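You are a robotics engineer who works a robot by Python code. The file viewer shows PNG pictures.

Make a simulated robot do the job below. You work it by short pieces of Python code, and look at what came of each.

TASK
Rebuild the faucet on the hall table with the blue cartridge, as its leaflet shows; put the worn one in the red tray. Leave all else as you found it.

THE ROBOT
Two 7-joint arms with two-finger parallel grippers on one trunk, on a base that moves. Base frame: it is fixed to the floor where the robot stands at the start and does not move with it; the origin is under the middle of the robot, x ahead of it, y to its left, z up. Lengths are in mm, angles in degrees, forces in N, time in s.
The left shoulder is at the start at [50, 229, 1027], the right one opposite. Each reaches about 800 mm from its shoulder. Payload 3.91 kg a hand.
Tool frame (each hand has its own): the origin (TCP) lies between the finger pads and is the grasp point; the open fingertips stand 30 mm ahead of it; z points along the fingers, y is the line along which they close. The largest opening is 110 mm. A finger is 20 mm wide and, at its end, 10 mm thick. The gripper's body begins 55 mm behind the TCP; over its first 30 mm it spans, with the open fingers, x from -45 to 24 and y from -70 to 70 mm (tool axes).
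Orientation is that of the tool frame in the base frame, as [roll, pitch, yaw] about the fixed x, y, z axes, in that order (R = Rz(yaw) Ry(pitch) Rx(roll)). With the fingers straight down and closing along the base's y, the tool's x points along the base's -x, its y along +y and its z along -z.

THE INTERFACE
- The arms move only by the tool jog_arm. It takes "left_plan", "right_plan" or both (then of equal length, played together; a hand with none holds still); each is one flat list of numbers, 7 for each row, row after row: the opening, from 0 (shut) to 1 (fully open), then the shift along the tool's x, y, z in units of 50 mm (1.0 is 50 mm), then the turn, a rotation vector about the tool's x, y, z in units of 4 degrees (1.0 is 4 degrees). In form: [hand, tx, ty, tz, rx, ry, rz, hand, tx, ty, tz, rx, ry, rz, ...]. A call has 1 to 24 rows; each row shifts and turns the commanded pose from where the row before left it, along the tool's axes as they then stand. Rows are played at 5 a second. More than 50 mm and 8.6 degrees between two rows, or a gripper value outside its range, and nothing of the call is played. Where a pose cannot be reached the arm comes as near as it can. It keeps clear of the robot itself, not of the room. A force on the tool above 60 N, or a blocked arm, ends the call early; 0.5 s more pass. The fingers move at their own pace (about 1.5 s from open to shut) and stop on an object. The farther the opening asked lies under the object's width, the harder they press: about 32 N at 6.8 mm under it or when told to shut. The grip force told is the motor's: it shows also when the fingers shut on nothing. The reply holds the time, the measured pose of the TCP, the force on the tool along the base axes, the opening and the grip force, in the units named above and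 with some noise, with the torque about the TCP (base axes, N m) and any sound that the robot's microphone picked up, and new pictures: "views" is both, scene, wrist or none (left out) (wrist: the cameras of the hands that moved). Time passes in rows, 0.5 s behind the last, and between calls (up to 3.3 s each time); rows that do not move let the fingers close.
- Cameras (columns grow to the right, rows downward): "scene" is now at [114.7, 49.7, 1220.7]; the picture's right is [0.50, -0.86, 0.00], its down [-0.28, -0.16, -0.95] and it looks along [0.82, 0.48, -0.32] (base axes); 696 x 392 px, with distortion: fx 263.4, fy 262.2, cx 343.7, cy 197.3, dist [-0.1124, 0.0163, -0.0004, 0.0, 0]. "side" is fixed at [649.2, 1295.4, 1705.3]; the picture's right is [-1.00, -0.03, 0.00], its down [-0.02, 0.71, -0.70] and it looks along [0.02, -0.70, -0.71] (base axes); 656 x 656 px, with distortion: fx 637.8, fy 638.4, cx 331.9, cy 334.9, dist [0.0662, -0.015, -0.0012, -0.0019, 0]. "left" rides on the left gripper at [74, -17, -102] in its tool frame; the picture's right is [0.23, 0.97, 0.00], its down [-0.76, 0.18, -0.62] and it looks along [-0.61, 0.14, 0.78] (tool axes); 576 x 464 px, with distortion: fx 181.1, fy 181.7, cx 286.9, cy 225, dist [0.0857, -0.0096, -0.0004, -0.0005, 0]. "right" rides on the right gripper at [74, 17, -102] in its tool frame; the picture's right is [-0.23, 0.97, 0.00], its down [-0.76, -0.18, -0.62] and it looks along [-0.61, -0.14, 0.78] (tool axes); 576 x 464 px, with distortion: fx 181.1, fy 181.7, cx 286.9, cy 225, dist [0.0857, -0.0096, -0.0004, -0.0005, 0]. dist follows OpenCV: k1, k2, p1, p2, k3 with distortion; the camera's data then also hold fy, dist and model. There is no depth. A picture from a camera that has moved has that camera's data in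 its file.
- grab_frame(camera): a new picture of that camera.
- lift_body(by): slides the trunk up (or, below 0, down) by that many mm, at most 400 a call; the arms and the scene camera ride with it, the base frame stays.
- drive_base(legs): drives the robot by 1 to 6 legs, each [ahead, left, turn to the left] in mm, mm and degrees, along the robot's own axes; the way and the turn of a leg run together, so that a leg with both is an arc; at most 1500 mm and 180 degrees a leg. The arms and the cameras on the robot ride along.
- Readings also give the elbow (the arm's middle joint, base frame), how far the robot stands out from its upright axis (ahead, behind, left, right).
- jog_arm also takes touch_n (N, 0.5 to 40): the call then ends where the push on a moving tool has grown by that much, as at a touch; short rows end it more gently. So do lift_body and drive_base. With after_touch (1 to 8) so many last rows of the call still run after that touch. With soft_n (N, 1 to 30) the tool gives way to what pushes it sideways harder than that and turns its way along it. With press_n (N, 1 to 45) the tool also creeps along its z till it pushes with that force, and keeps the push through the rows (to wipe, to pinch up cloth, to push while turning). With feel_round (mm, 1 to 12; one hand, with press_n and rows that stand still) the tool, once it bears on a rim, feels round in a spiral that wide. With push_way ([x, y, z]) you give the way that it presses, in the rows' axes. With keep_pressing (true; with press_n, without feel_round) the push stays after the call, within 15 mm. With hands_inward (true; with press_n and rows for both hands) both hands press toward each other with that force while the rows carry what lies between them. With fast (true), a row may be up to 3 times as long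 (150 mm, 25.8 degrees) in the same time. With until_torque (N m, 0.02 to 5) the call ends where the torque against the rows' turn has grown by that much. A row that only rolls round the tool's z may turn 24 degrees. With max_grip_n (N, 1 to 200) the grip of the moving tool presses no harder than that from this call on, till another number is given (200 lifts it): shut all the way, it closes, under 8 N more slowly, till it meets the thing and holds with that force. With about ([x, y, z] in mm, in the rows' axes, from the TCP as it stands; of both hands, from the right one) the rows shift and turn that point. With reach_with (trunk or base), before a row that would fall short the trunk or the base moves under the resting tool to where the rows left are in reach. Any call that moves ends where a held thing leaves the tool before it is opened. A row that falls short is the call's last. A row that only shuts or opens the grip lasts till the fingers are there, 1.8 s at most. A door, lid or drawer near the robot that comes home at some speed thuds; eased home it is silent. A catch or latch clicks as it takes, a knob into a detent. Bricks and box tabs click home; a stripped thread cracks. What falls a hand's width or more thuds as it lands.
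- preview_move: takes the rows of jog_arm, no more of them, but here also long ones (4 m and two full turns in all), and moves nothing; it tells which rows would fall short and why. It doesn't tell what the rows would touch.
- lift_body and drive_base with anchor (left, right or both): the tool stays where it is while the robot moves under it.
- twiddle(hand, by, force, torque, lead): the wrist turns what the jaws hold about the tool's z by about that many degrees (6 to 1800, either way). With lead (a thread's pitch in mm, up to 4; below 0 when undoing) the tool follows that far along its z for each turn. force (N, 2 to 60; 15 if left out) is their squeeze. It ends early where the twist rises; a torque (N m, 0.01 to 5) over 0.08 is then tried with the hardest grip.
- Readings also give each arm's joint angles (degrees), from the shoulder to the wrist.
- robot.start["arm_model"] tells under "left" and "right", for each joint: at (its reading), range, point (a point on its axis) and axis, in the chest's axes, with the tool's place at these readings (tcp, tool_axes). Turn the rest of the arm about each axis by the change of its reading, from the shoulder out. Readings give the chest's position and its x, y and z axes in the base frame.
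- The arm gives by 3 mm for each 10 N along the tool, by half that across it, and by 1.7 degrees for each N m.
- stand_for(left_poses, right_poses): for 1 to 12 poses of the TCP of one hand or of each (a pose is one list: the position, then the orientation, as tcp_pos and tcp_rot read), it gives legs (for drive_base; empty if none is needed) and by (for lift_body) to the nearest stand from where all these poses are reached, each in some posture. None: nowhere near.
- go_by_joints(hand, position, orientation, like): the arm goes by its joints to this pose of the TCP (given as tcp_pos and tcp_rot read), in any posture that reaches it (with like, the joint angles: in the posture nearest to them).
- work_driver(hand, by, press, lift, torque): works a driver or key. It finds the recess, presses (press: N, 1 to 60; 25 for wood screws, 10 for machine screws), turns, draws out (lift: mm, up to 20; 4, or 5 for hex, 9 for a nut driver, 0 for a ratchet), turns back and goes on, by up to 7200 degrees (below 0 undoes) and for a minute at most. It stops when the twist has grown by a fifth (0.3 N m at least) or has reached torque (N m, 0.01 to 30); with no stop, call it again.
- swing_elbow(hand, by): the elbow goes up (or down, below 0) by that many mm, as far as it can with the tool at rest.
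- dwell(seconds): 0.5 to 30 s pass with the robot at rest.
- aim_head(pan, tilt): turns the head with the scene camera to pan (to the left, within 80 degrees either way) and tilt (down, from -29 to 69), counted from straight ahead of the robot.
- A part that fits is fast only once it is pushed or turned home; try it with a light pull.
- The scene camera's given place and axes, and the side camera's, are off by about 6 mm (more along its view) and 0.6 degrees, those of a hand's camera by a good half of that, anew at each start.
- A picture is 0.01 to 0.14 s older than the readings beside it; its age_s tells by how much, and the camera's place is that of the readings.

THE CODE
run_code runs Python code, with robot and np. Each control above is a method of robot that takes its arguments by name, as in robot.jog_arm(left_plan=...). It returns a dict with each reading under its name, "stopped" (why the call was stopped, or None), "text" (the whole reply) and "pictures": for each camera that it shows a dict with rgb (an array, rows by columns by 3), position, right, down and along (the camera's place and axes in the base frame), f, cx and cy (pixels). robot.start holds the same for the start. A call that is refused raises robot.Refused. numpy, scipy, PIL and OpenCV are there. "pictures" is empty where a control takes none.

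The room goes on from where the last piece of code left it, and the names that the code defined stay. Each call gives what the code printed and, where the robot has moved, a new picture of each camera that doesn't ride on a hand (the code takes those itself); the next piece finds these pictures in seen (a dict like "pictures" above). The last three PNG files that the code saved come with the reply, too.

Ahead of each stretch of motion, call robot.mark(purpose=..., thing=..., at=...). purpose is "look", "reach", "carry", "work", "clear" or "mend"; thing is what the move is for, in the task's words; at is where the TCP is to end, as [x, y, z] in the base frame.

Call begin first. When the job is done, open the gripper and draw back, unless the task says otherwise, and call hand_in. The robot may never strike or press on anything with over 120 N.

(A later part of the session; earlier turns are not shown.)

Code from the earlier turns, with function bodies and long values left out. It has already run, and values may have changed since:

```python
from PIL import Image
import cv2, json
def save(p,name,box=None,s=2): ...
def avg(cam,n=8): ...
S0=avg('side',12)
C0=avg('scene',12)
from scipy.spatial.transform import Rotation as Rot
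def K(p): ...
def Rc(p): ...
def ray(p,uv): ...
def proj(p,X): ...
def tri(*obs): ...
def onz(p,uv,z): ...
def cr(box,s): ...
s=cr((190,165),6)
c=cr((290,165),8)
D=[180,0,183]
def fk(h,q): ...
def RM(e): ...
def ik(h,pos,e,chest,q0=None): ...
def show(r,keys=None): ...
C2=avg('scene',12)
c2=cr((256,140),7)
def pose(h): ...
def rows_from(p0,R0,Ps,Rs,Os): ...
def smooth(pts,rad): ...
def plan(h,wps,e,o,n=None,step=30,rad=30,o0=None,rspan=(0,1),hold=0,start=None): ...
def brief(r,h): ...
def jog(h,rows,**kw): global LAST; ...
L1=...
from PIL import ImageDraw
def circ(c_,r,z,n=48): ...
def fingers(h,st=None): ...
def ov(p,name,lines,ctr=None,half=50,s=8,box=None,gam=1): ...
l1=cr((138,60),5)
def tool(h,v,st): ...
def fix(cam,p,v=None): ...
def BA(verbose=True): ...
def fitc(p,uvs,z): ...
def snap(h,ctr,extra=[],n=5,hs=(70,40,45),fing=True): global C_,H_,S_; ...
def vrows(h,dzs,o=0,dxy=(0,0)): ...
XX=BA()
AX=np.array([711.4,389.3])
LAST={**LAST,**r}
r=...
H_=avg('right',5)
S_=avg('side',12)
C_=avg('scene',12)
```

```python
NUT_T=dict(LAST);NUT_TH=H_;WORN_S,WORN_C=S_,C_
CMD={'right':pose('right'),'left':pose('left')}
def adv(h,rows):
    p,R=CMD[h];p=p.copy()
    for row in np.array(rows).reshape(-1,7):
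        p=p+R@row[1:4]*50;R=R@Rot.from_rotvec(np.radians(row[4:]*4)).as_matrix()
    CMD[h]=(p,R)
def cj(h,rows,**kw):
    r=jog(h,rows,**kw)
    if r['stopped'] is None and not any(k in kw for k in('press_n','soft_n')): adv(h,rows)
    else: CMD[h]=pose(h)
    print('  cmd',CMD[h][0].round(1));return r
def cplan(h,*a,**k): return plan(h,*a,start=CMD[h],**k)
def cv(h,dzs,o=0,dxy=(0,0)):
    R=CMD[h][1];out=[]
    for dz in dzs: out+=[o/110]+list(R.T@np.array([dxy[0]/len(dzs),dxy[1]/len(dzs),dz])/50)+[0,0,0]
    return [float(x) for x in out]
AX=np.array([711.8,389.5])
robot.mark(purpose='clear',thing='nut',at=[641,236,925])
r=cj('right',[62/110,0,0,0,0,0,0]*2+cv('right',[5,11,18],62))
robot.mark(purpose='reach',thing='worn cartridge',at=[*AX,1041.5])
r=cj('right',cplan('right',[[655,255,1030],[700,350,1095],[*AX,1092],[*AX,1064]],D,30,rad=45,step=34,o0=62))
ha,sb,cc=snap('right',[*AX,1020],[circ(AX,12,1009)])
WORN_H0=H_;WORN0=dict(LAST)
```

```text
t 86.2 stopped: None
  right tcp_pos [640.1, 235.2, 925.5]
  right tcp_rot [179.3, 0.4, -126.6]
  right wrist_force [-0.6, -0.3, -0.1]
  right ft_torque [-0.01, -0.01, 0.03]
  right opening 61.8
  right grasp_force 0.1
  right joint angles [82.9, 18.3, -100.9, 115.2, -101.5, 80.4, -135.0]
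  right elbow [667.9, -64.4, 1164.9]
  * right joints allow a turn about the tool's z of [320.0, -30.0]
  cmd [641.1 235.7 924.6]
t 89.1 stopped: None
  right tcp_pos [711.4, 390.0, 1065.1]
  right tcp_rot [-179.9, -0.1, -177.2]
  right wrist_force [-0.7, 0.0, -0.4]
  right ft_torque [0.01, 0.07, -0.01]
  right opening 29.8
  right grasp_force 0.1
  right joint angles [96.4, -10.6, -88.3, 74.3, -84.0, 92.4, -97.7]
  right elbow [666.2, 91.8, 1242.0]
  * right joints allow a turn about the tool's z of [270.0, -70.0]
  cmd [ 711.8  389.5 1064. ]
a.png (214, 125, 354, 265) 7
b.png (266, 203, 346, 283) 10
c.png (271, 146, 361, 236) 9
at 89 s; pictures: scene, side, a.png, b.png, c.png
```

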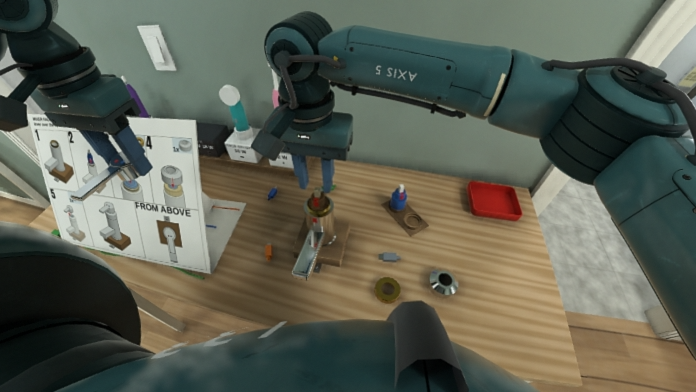

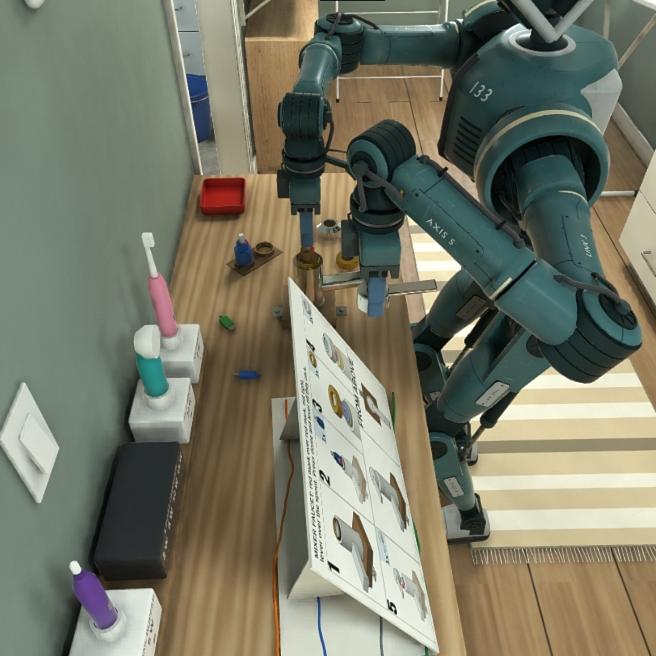

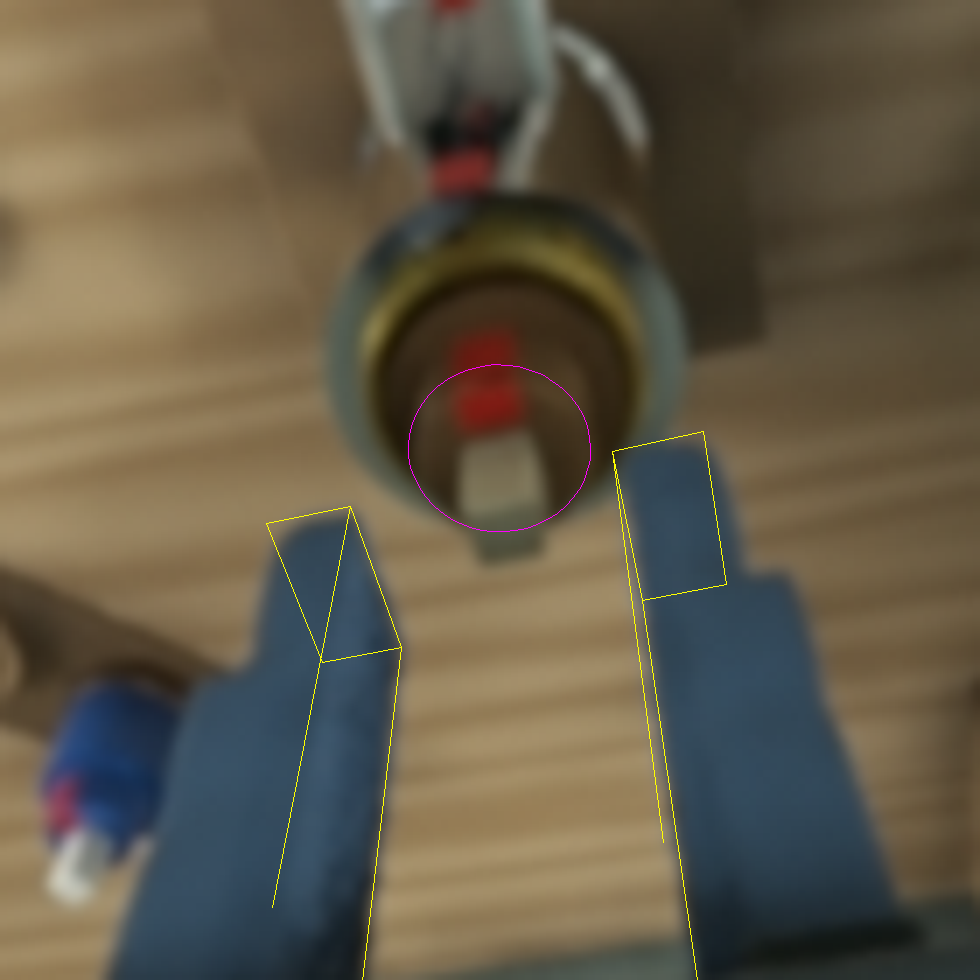

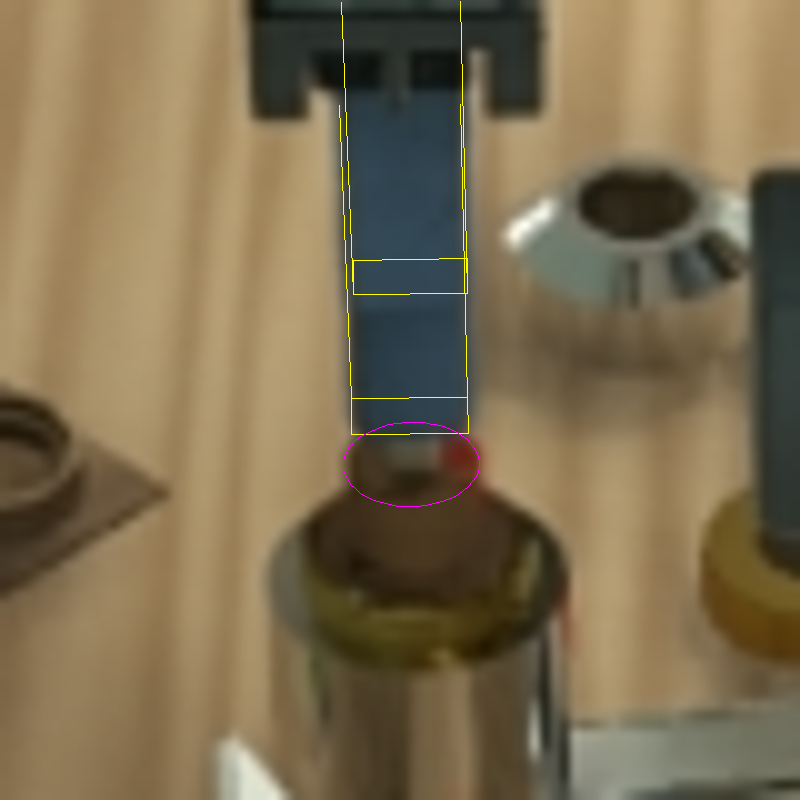

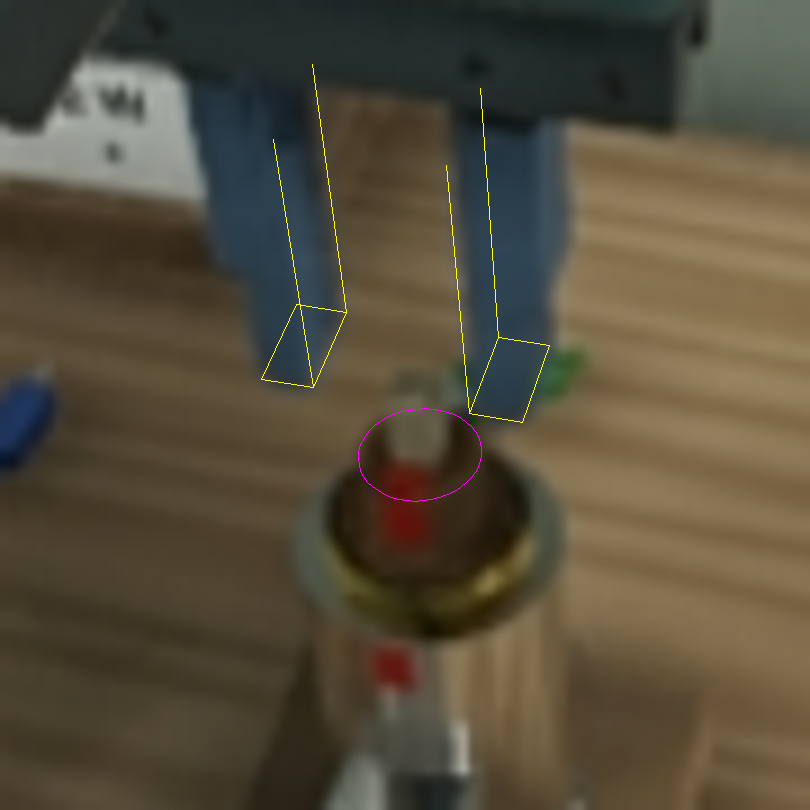

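```python
r=cj('right',cplan('right',[[*AX,1041.5]],D,22,n=3)+[0,0,0,0,0,0,0]*4)
ha,sb,cc=snap('right',[*AX,1010],[],n=10,hs=(45,40,45),fing=False)
WORN_H1=H_;WORN1=dict(LAST);WORN_S1,WORN_C1=S_,C_
```

```text
t 91.3 stopped: None
  right tcp_pos [712.4, 388.7, 1041.6]
  right tcp_rot [-179.8, -0.2, -177.2]
  right wrist_force [0.0, 0.2, 0.4]
  right ft_torque [-0.02, 0.01, 0.01]
  right opening 7.9
  right grasp_force 32.1
  right joint angles [94.3, -10.4, -90.1, 75.1, -85.6, 90.4, -97.3]
  right elbow [666.0, 88.1, 1229.7]
  * left_mean force [-0.01, -0.04, -1.13]
  * right_mean force [0.43, 0.14, -0.11]
  * right joints allow a turn about the tool's z of [270.0, -70.0]
  cmd [ 711.8  389.5 1041.5]
a.png (241, 158, 331, 248) 11
b.png (266, 208, 346, 288) 10
c.png (272, 150, 362, 240) 9
at 91 s; pictures: scene, side, a.png, b.png, c.png
```

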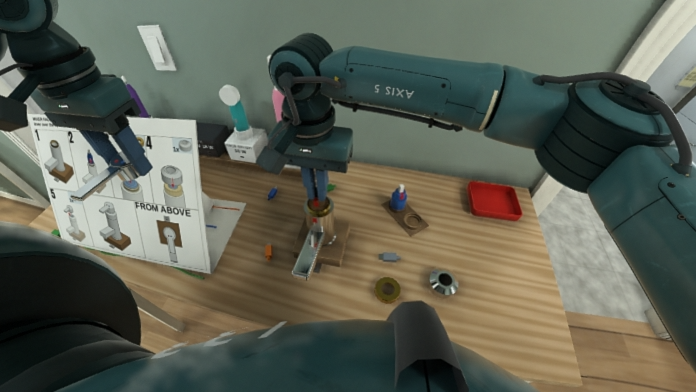

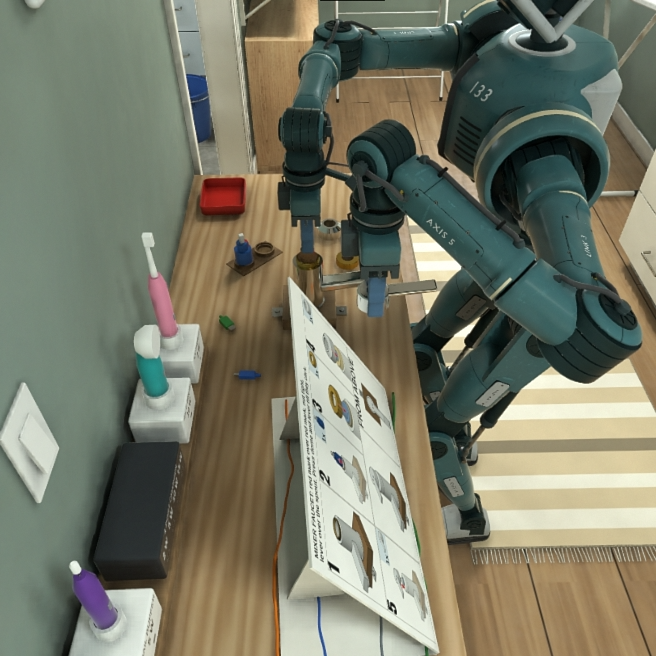

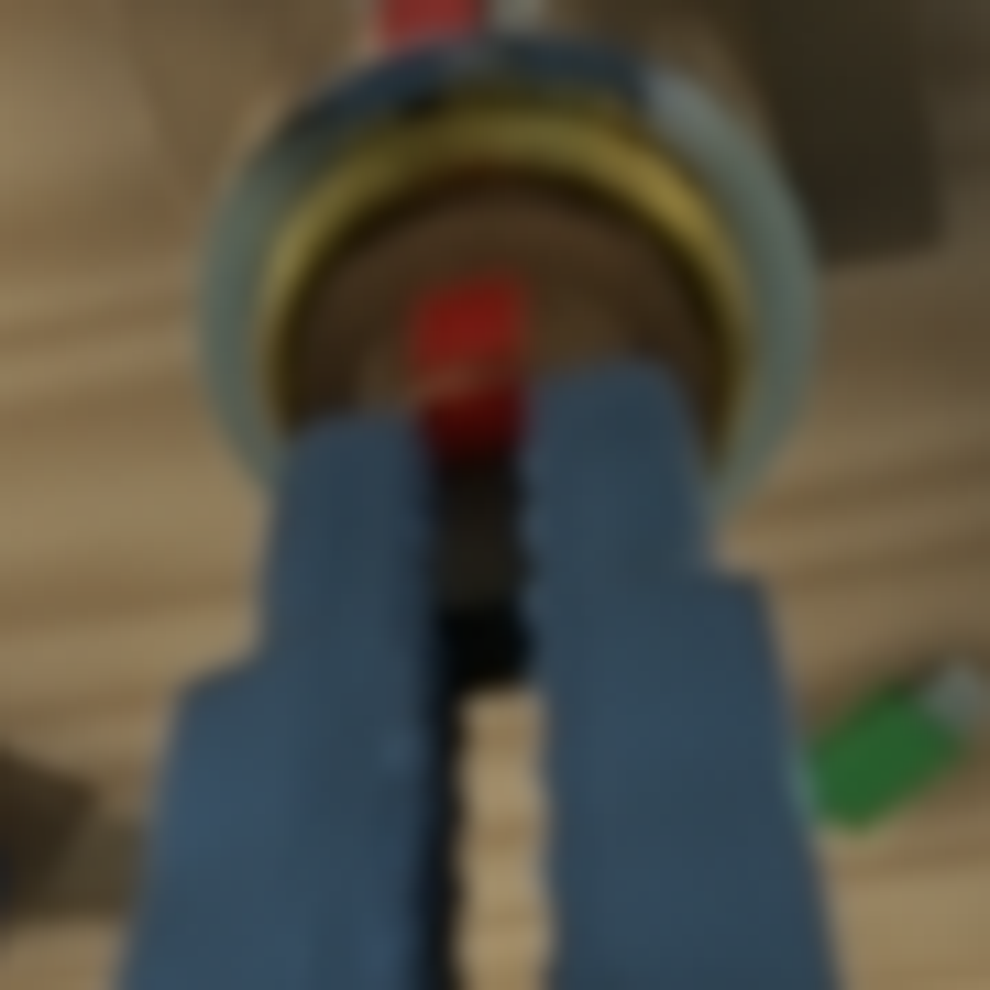

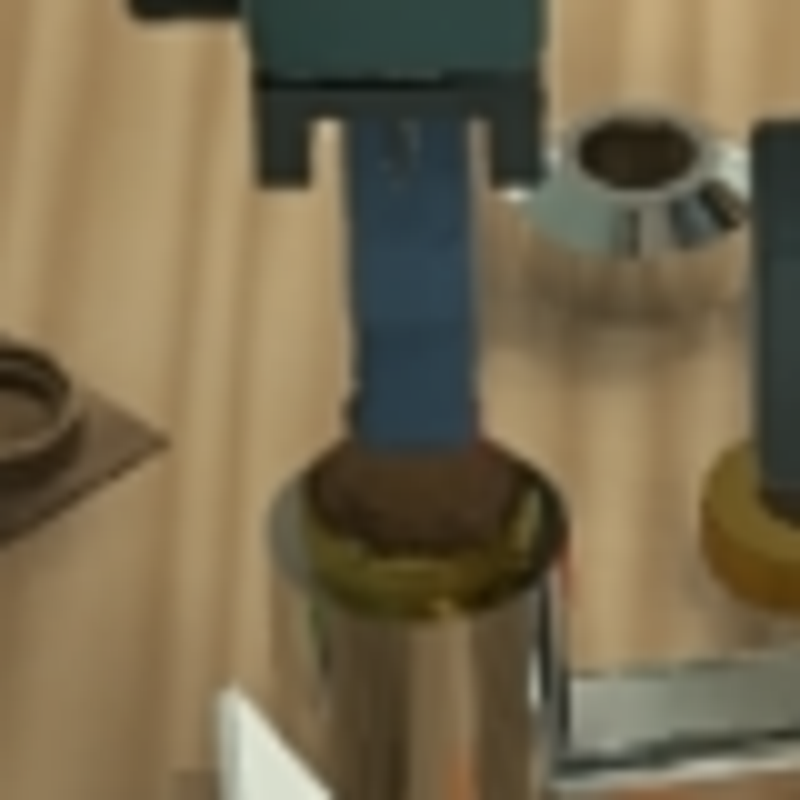

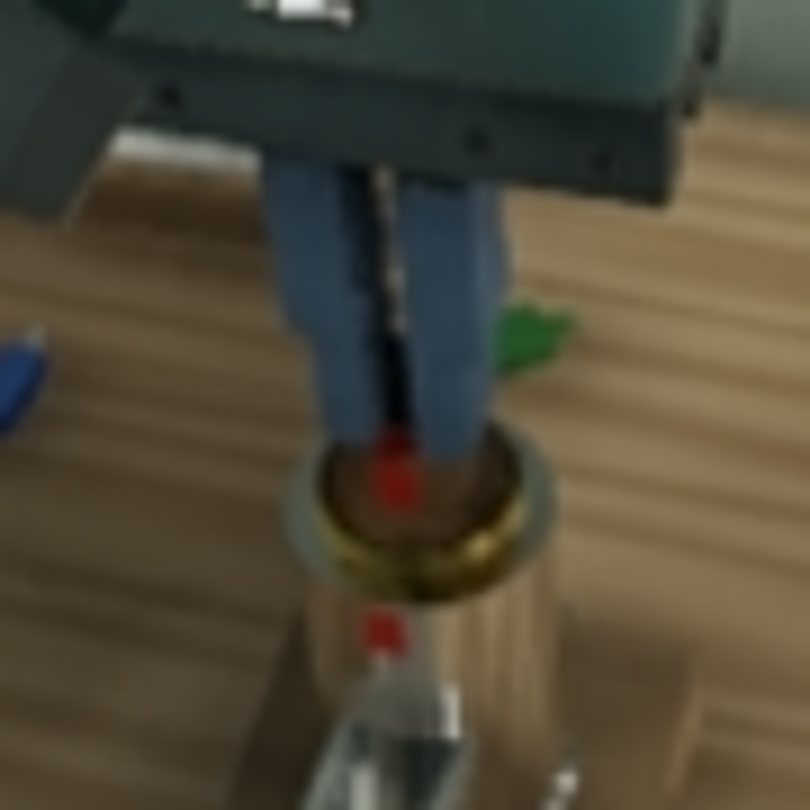

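```python
robot.mark(purpose='work',thing='worn cartridge',at=[*AX,1099.5])
r=cj('right',cv('right',[2,3,4,5,7,8,9,10,10]))
ha,sb,cc=snap('right',[*AX,1030],[],n=10,hs=(45,45,45),fing=False)
WORN_H2=H_;WORN2=dict(LAST);WORN_S2,WORN_C2=S_,C_
Sf,Cf=fix('side',S0),fix('scene',C2)
for a,b in [(s(85,80),(515.5,187)),(s(333,76),(521,216)),(s(330,245),(472,210)),(s(60,250),(467.5,182))]: print(tri((Sf,a),(Cf,b)))
```

```text
t 93.5 stopped: None
  right tcp_pos [710.6, 389.4, 1099.8]
  right tcp_rot [-179.9, -0.2, -177.1]
  right wrist_force [-0.3, -0.5, 0.1]
  right ft_torque [0.01, 0.02, 0.06]
  right opening 7.9
  right grasp_force 32.3
  right joint angles [99.7, -10.9, -85.4, 73.0, -81.5, 95.6, -98.1]
  right elbow [663.8, 95.3, 1261.4]
  * right joints allow a turn about the tool's z of [280.0, -70.0]
  cmd [ 711.8  389.5 1099.5]
a.png (242, 137, 332, 227) 11
b.png (261, 194, 351, 284) 8
c.png (271, 142, 361, 232) 9
(array([984. , -45.4, 878.2]), [2.2, 2.2])
(array([883.9, -43.1, 882. ]), [0.1, 0.1])
(array([870.9,  74.6, 882.7]), [0.3, 0.3])
(array([970.7,  79.5, 879.3]), [1.9, 1.9])
at 94 s; pictures: scene, side, a.png, b.png, c.png
```

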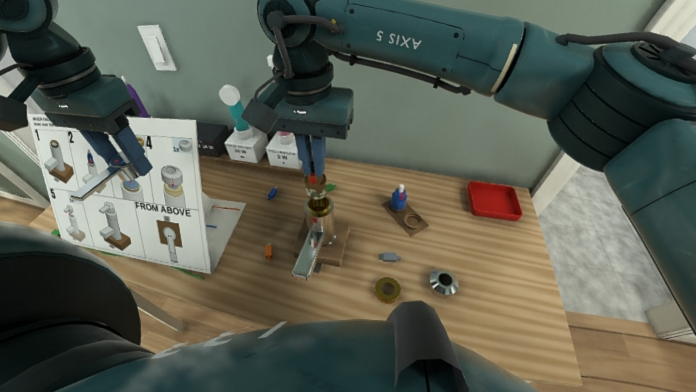

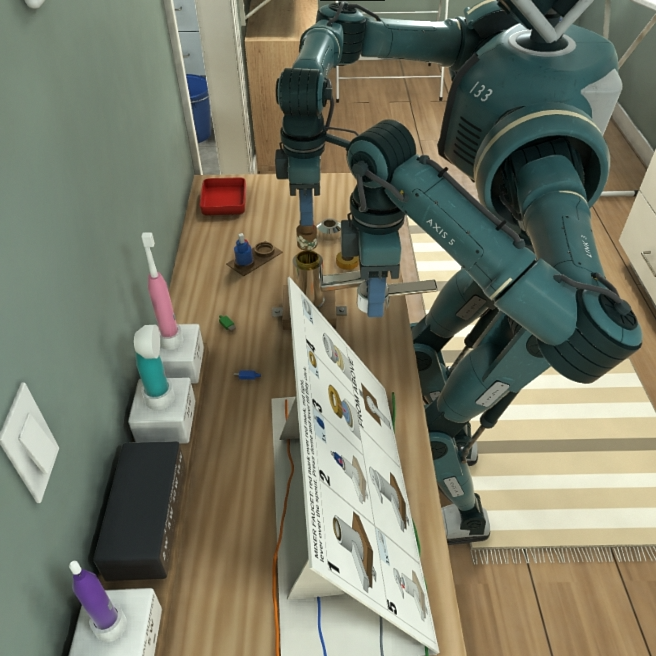

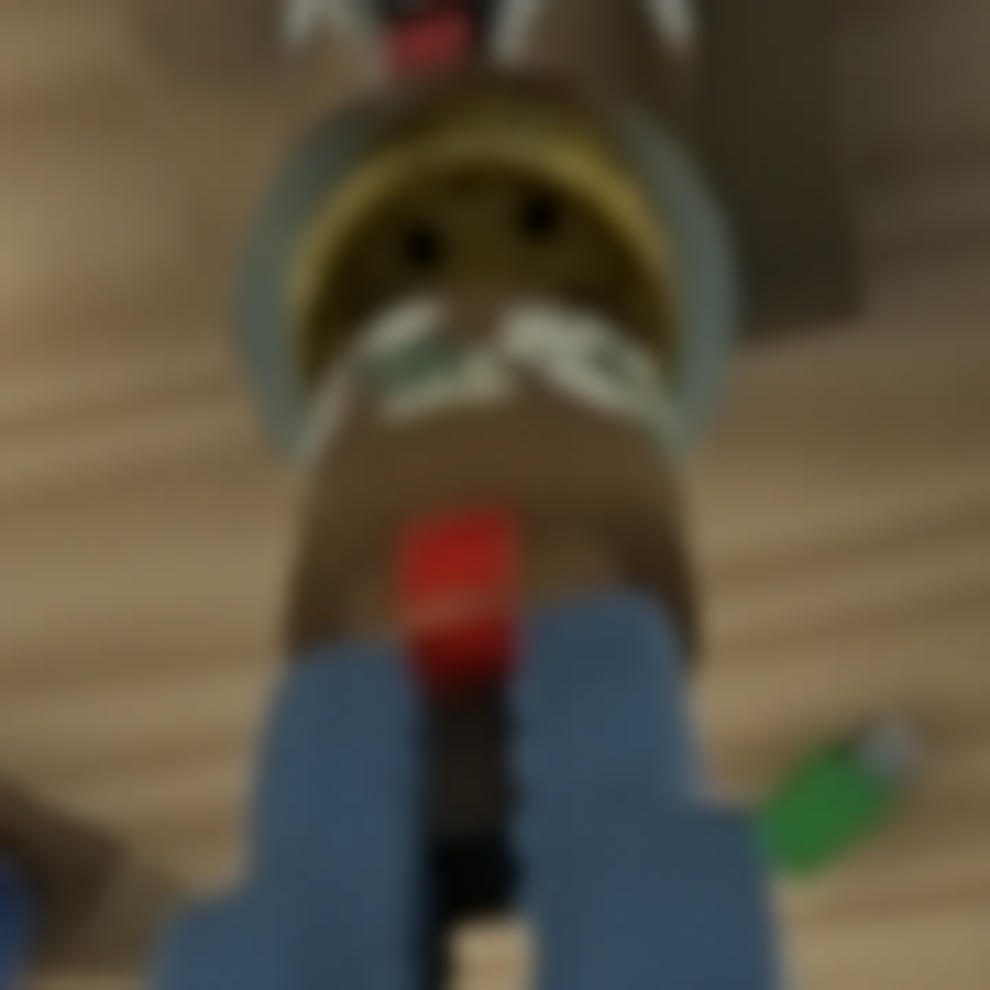

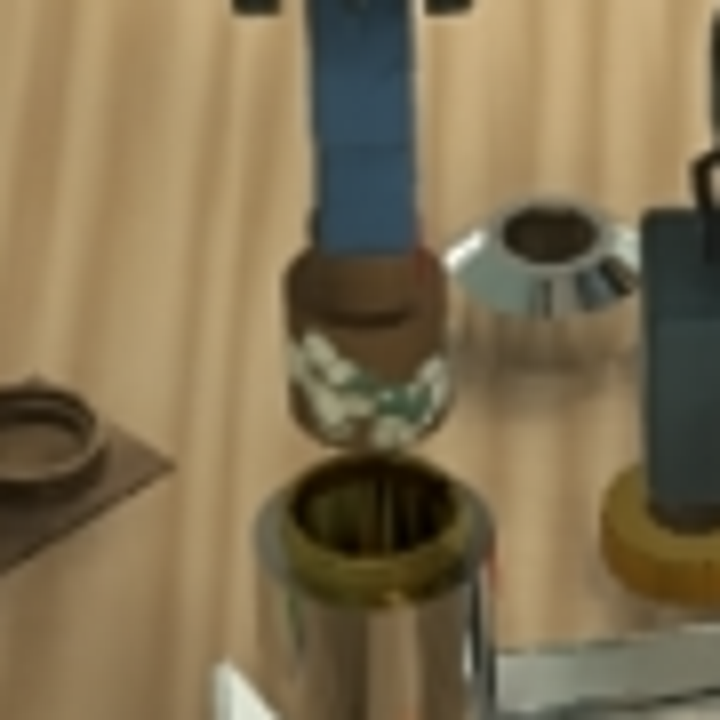

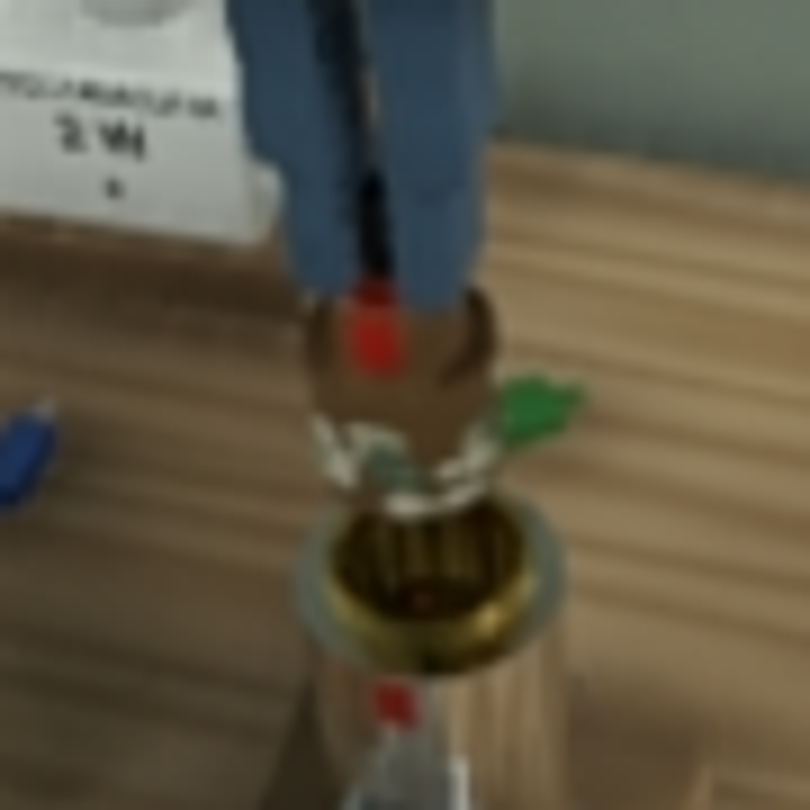

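```python
robot.mark(purpose='carry',thing='worn cartridge',at=[919,22,945])
pr=cplan('right',[[800,230,1100],[919,22,1035],[919,22,956]],D,0,rad=60,step=38)
t=robot.preview_move(right_plan=pr+cv('right',[-18]))['text'];print(t)
if t.startswith('every row'):
    r=cj('right',pr)
    if r['stopped'] is None: r=cj('right',cv('right',[-3,-3]+[-1.5]*10),touch_n=3)
    ha,sb,cc=snap('right',[919,22,890],[],hs=(90,45,45),fing=False)
```

```text
every row is in reach
t 97.5 stopped: None
  right tcp_pos [917.5, 22.1, 955.8]
  right tcp_rot [-179.9, -0.2, -177.2]
  right wrist_force [0.0, -0.1, 0.7]
  right ft_torque [-0.01, 0.0, 0.01]
  right opening 7.9
  right grasp_force 31.9
  right joint angles [84.0, 27.6, -90.7, 57.3, -92.7, 84.5, -152.9]
  right elbow [648.7, -108.3, 1173.3]
  * right joints allow a turn about the tool's z of [320.0, -10.0]
  cmd [919.  22. 956.]
t 99.4 stopped: stopped in row 7 (right hand): the force on the tool changed by as much as was asked; the commanded pose now lies on the row's line, as far along as the tool got
  right tcp_pos [918.8, 22.4, 946.8]
  right tcp_rot [-179.8, -0.2, -177.2]
  right wrist_force [-0.1, 0.1, 0.0]
  right ft_torque [0.0, -0.02, 0.03]
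  right opening 7.9
  right grasp_force 31.5
  right joint angles [83.2, 27.3, -90.8, 56.8, -93.0, 83.6, -153.1]
  right elbow [652.5, -108.1, 1172.3]
  * right joints allow a turn about the tool's z of [320.0, -10.0]
  * stopped in row 7 (right hand) the force on the tool changed by as much as was asked; the commanded pose now lies on the row's line, as far along as the tool got
  cmd [918.8  22.4 946.8]
a.png (196, 99, 376, 279) 5
b.png (181, 144, 271, 234) 8
c.png (448, 152, 538, 242) 9
at 99 s; pictures: scene, side, a.png, b.png, c.png
```

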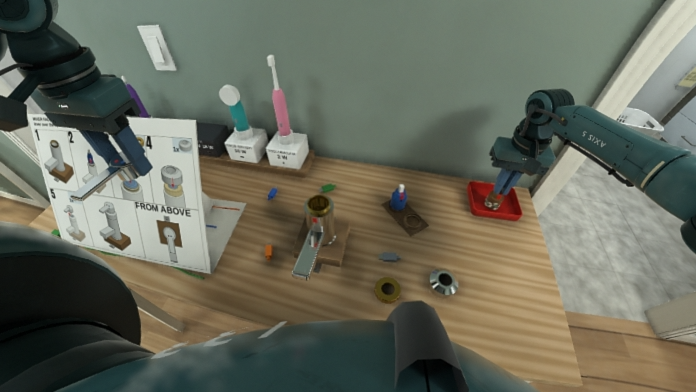

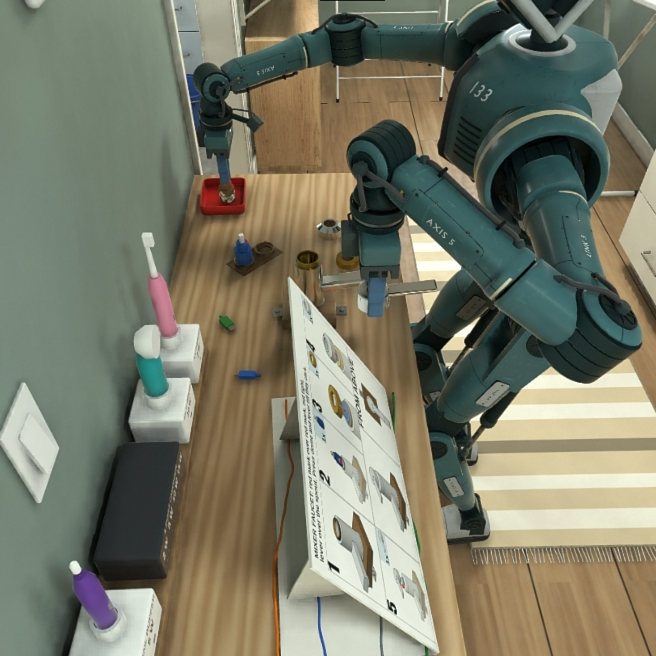

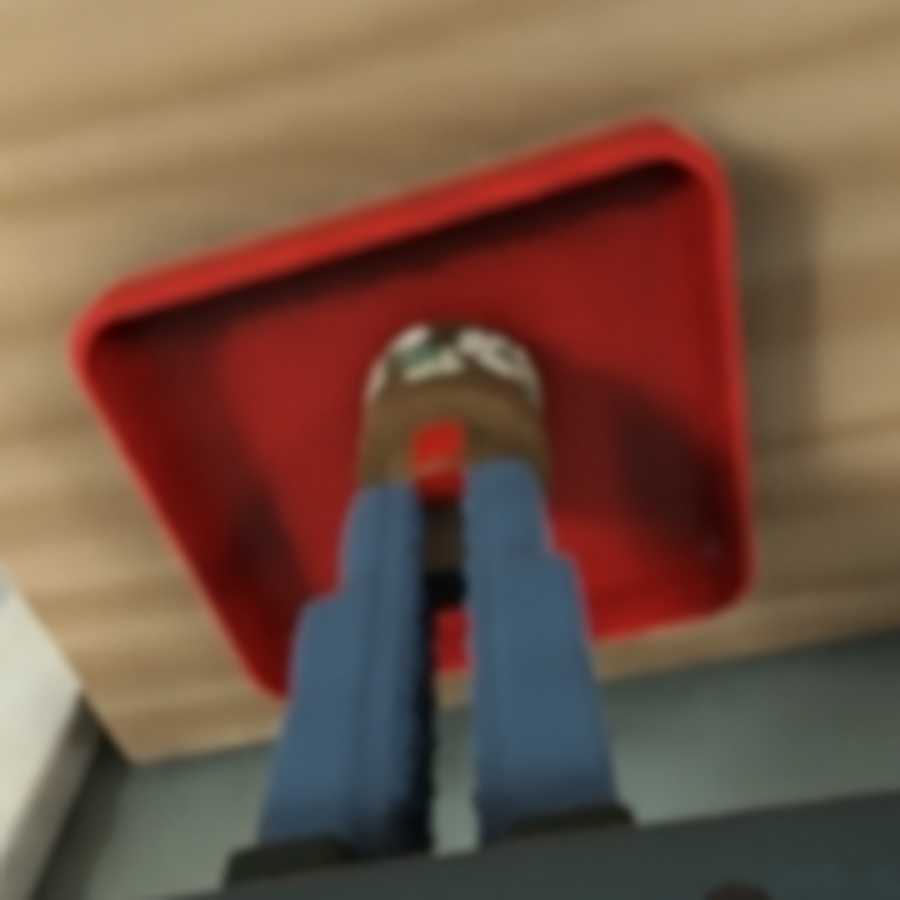

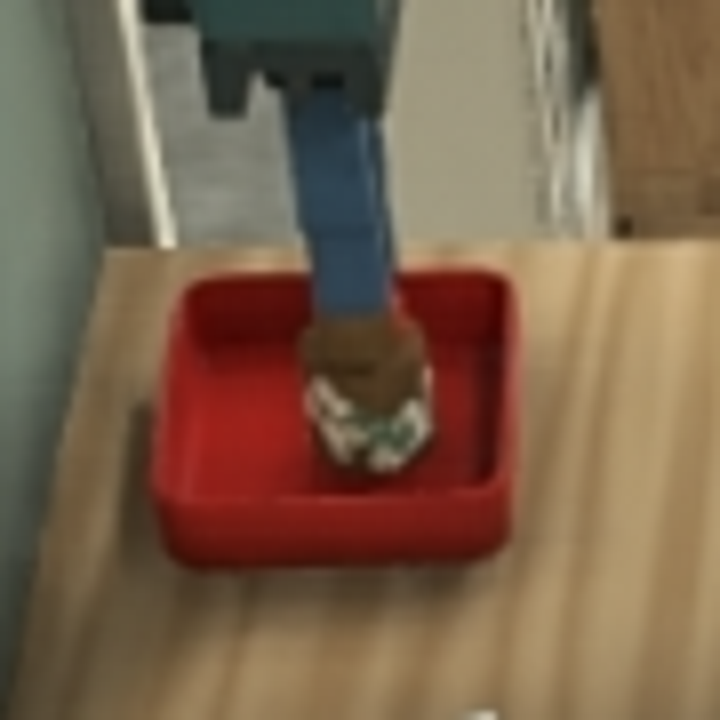

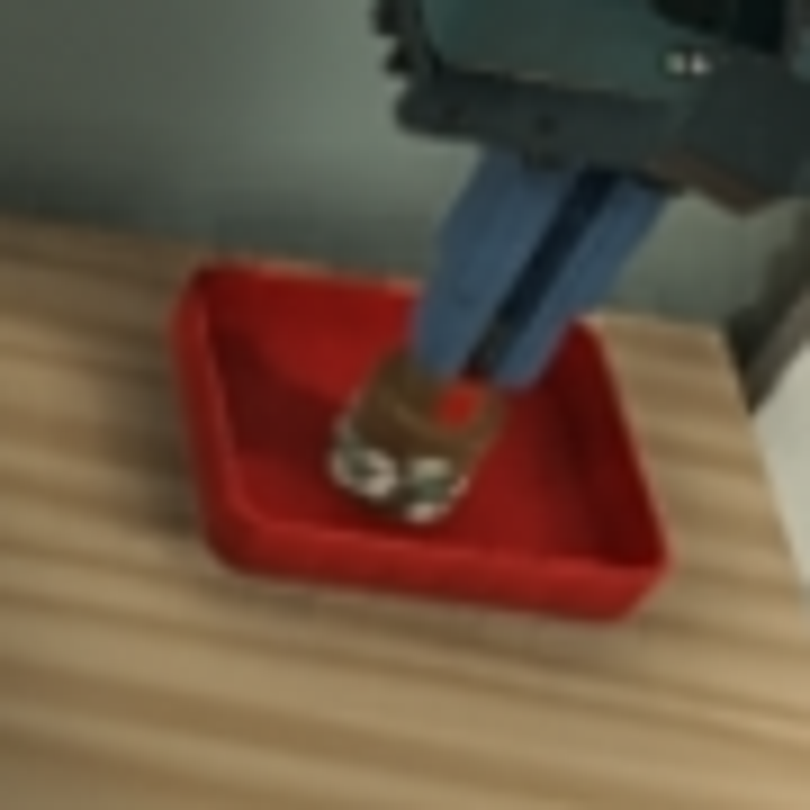

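```python
WORN_H3=H_;BORE_S,BORE_C=avg('side',10),avg('scene',10)
mk=tri((fix('scene',C2),c2(1021,402)),(fix('scene',C0),c(948,430)),(fix('left',L1),l1(201,668)),(fix('right',WORN_H0),cr((214,125),7)(62,795)));print(mk,np.degrees(np.arctan2(*(mk[0]-XX['stem'])[[1,0]]))%360)
B=np.array([853.1,248.6])
robot.mark(purpose='clear',thing='worn cartridge',at=[919,22,985])
r=cj('right',[30/110,0,0,0,0,0,0]*3+cv('right',[6,14,18],30))
robot.mark(purpose='reach',thing='blue cartridge',at=[*B,947])
r=cj('right',cplan('right',[[895,100,1010],[*B,1005],[*B,971]],[180,0,200],30,rad=30,step=32))
ha,sb,cc=snap('right',[*B,920],[circ(B,12,914.5)],n=10,hs=(40,35,40))
BLUE_H0=H_;BLUE0=dict(LAST)
```

```text
(array([844. , 243.1, 906.8]), [0.4, 0.3, 1.3, 1.3]) 211.19945393734542
t 101.4 stopped: None
  right tcp_pos [918.9, 23.7, 985.2]
  right tcp_rot [-179.8, -0.1, -177.2]
  right wrist_force [0.2, -0.2, 0.2]
  right ft_torque [-0.05, 0.02, -0.02]
  right opening 30.0
  right grasp_force 0.1
  right joint angles [86.6, 28.0, -89.8, 58.2, -91.9, 87.4, -152.6]
  right elbow [647.3, -110.5, 1189.9]
  * right joints allow a turn about the tool's z of [320.0, -20.0]
  cmd [918.8  22.4 984.8]
t 104.3 stopped: None
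  right tcp_pos [851.0, 247.8, 971.5]
  right tcp_rot [-180.0, 0.3, -159.8]
  right wrist_force [-0.6, 0.2, -0.2]
  right ft_torque [0.02, -0.01, 0.01]
  right opening 30.0
  right grasp_force 0.0
  right joint angles [85.2, 6.1, -91.0, 64.3, -93.8, 86.3, -141.9]
  right elbow [677.1, 4.1, 1180.2]
  * right joints allow a turn about the tool's z of [310.0, -30.0]
  cmd [853.1 248.6 971. ]
a.png (246, 153, 326, 233) 12
b.png (206, 204, 276, 274) 11
c.png (360, 149, 440, 229) 10
at 104 s; pictures: scene, side, a.png, b.png, c.png
```

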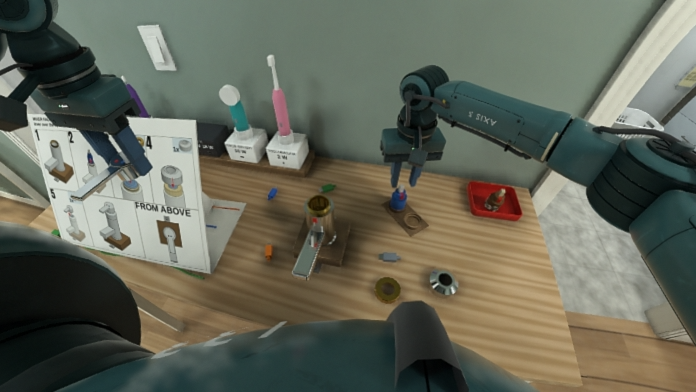

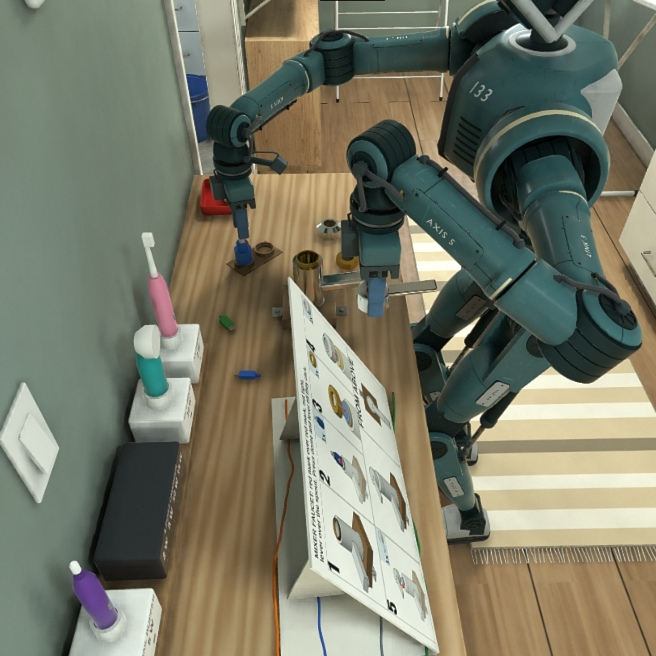

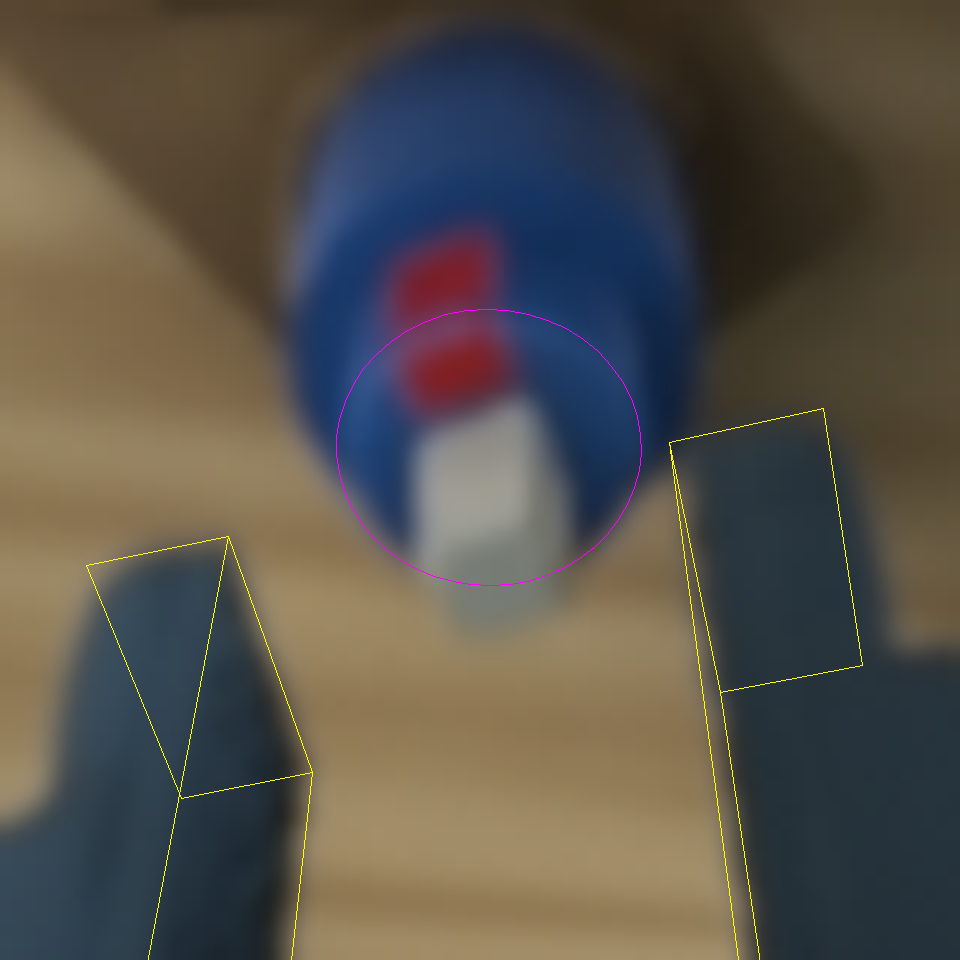

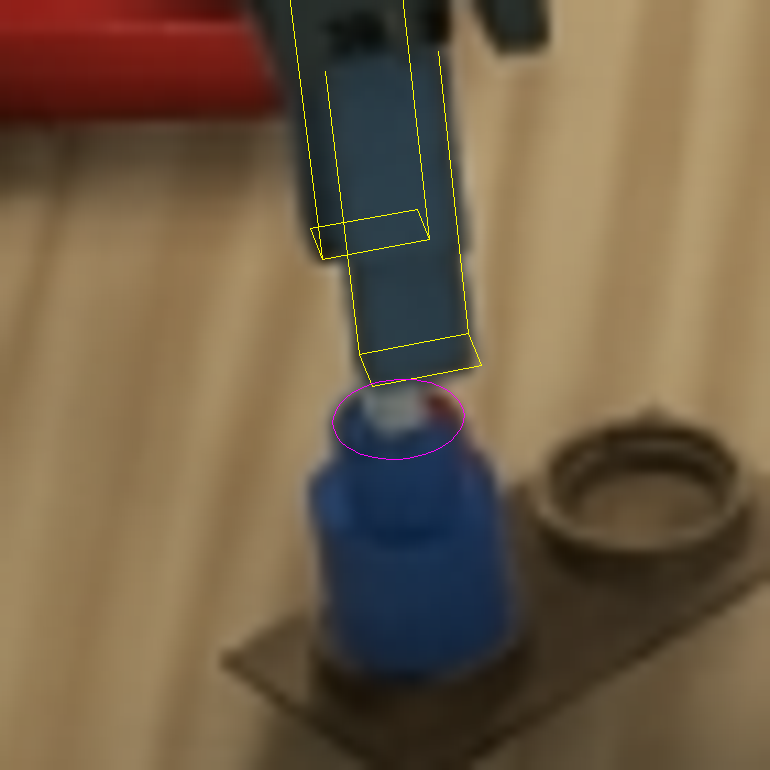

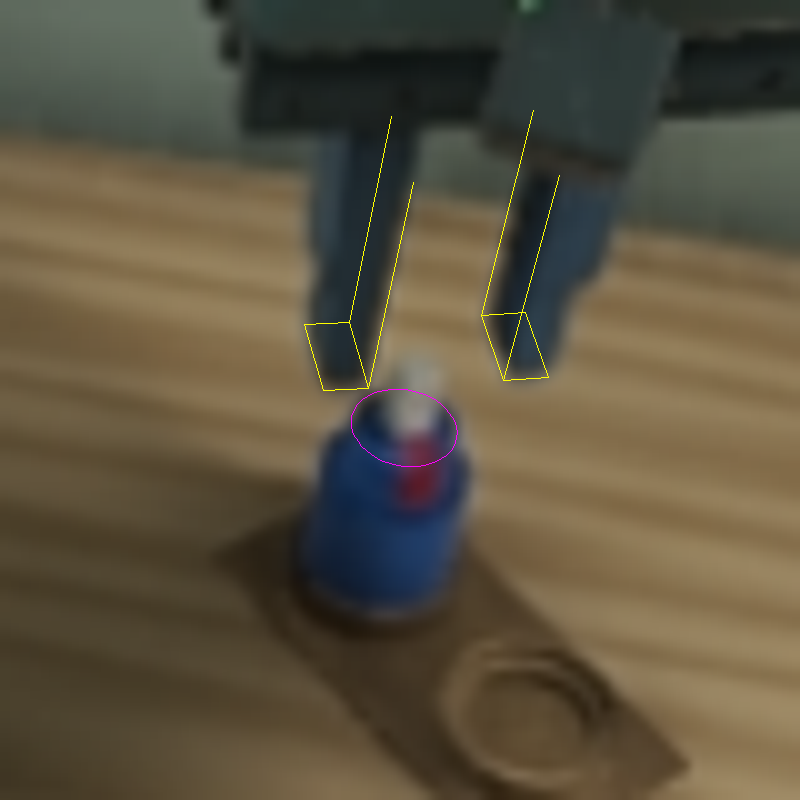

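```python
def topview(p,ctr,z,yaw,half=25,s=16,gam=.7):
    a=np.radians(yaw);ex=np.array([np.cos(a),np.sin(a),0]);ey=np.array([np.sin(a),-np.cos(a),0])
    g=(np.arange(2*half*s)+.5)/s-half;U,V=np.meshgrid(g,g)
    X=np.array([*ctr,z])+U.reshape(-1,1)*ey-V.reshape(-1,1)*ex
    Y=(X-p['position'])@Rc(p).T;x=Y[:,:2]/Y[:,2:];r2=(x**2).sum(1,keepdims=True);k=p['dist']
    xd=x*(1+k[0]*r2+k[1]*r2**2);uv=xd*[p['f'],p['fy']]+[p['cx'],p['cy']]
    im=cv2.remap(np.asarray(p['rgb'],np.float32),uv[:,0].reshape(U.shape).astype(np.float32),uv[:,1].reshape(U.shape).astype(np.float32),cv2.INTER_CUBIC)
    im=Image.fromarray((255*np.clip(im/255,0,1)**gam).astype(np.uint8));d=ImageDraw.Draw(im);n=2*half*s
    d.line([(n/2,0),(n/2,n)],fill=(255,255,0));d.line([(0,n/2),(n,n/2)],fill=(255,255,0));return im
def side_by(ims,name):
    W=sum(i.width for i in ims);o=Image.new('RGB',(W,max(i.height for i in ims)));x=0
    for i in ims:o.paste(i,(x,0));x+=i.width
    o.save(name)
side_by([topview(fix('right',WORN_H0),AX,1009,183),topview(fix('right',BLUE_H0),B,914.5,208)],'a.png')
def redc(p,box):
    a=np.asarray(p['rgb'],float)[box[1]:box[3],box[0]:box[2]];w=np.clip((a[...,0]-a[...,1])/(a.sum(2)+20)-.27,0,.08)
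    yy,xx=np.mgrid[box[1]:box[3],box[0]:box[2]];return np.array([(w*xx).sum(),(w*yy).sum()])/w.sum()
print(onz(fix('right',WORN_H0),redc(WORN_H0,(270,165,300,195)),1006),onz(fix('right',BLUE_H0),redc(BLUE_H0,(270,165,300,195)),911.5))
```

```text
[ 703.2  389.4 1006. ] [844.2 244.6 911.5]
at 104 s; pictures: a.png
```

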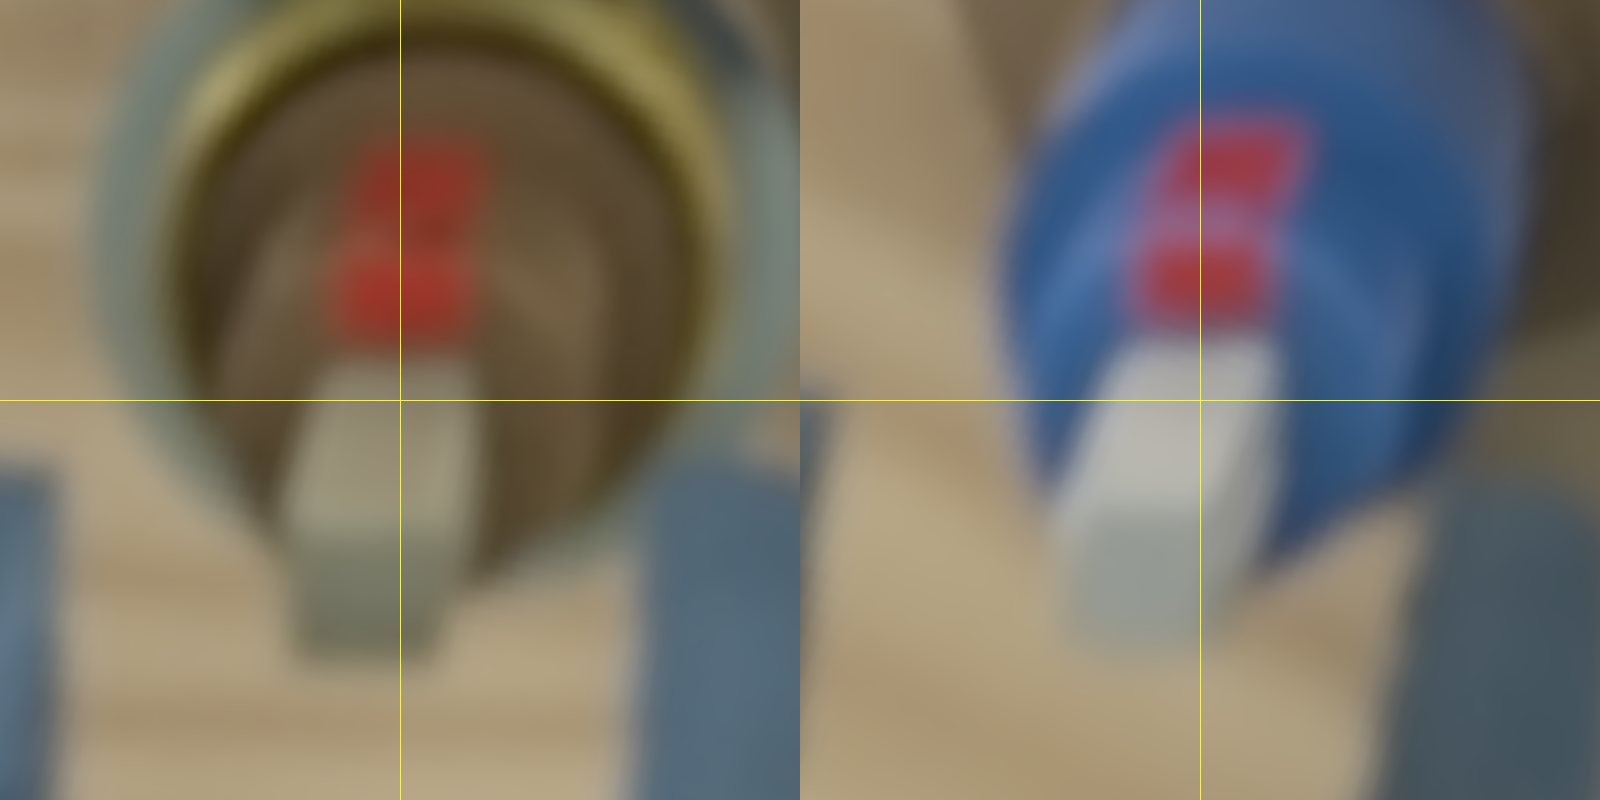

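```python
B=np.array([852.8,248.6])
r=cj('right',cplan('right',[[*B,946.5]],[180,0,208],22,n=3)+[0,0,0,0,0,0,0]*4)
BLUE_H1=avg('right',10);BLUE1=dict(LAST)
def crop(p,box,s,gam=.75):
    im=Image.fromarray((255*(np.asarray(p['rgb'])/255.)**gam).astype(np.uint8)).crop(box);im=im.resize((im.width*s,im.height*s),Image.BICUBIC);d=ImageDraw.Draw(im)
    for x in range(0,im.width,10*s):d.line([(x,0),(x,im.height)],fill=(255,255,0))
    for y in range(0,im.height,10*s):d.line([(0,y),(im.width,y)],fill=(255,255,0))
    return im
bx=(256,150,316,230)
side_by([crop(WORN_H3,bx,12),crop(BLUE_H1,bx,12)],'a.png')
```

```text
t 106.3 stopped: None
  right tcp_pos [851.7, 249.1, 948.0]
  right tcp_rot [180.0, 0.3, -151.9]
  right wrist_force [-0.5, 0.7, 2.9]
  right ft_torque [-0.01, -0.04, 0.0]
  right opening 7.8
  right grasp_force 31.7
  right joint angles [83.2, 5.7, -92.3, 63.3, -94.9, 84.1, -150.1]
  right elbow [677.0, 5.7, 1167.4]
  * left_mean force [0.27, -0.6, -1.14]
  * right_mean force [-0.92, -0.67, 2.7]
  * right joints allow a turn about the tool's z of [320.0, -20.0]
  cmd [852.8 248.6 946.5]
at 106 s; pictures: scene, side, a.png
```

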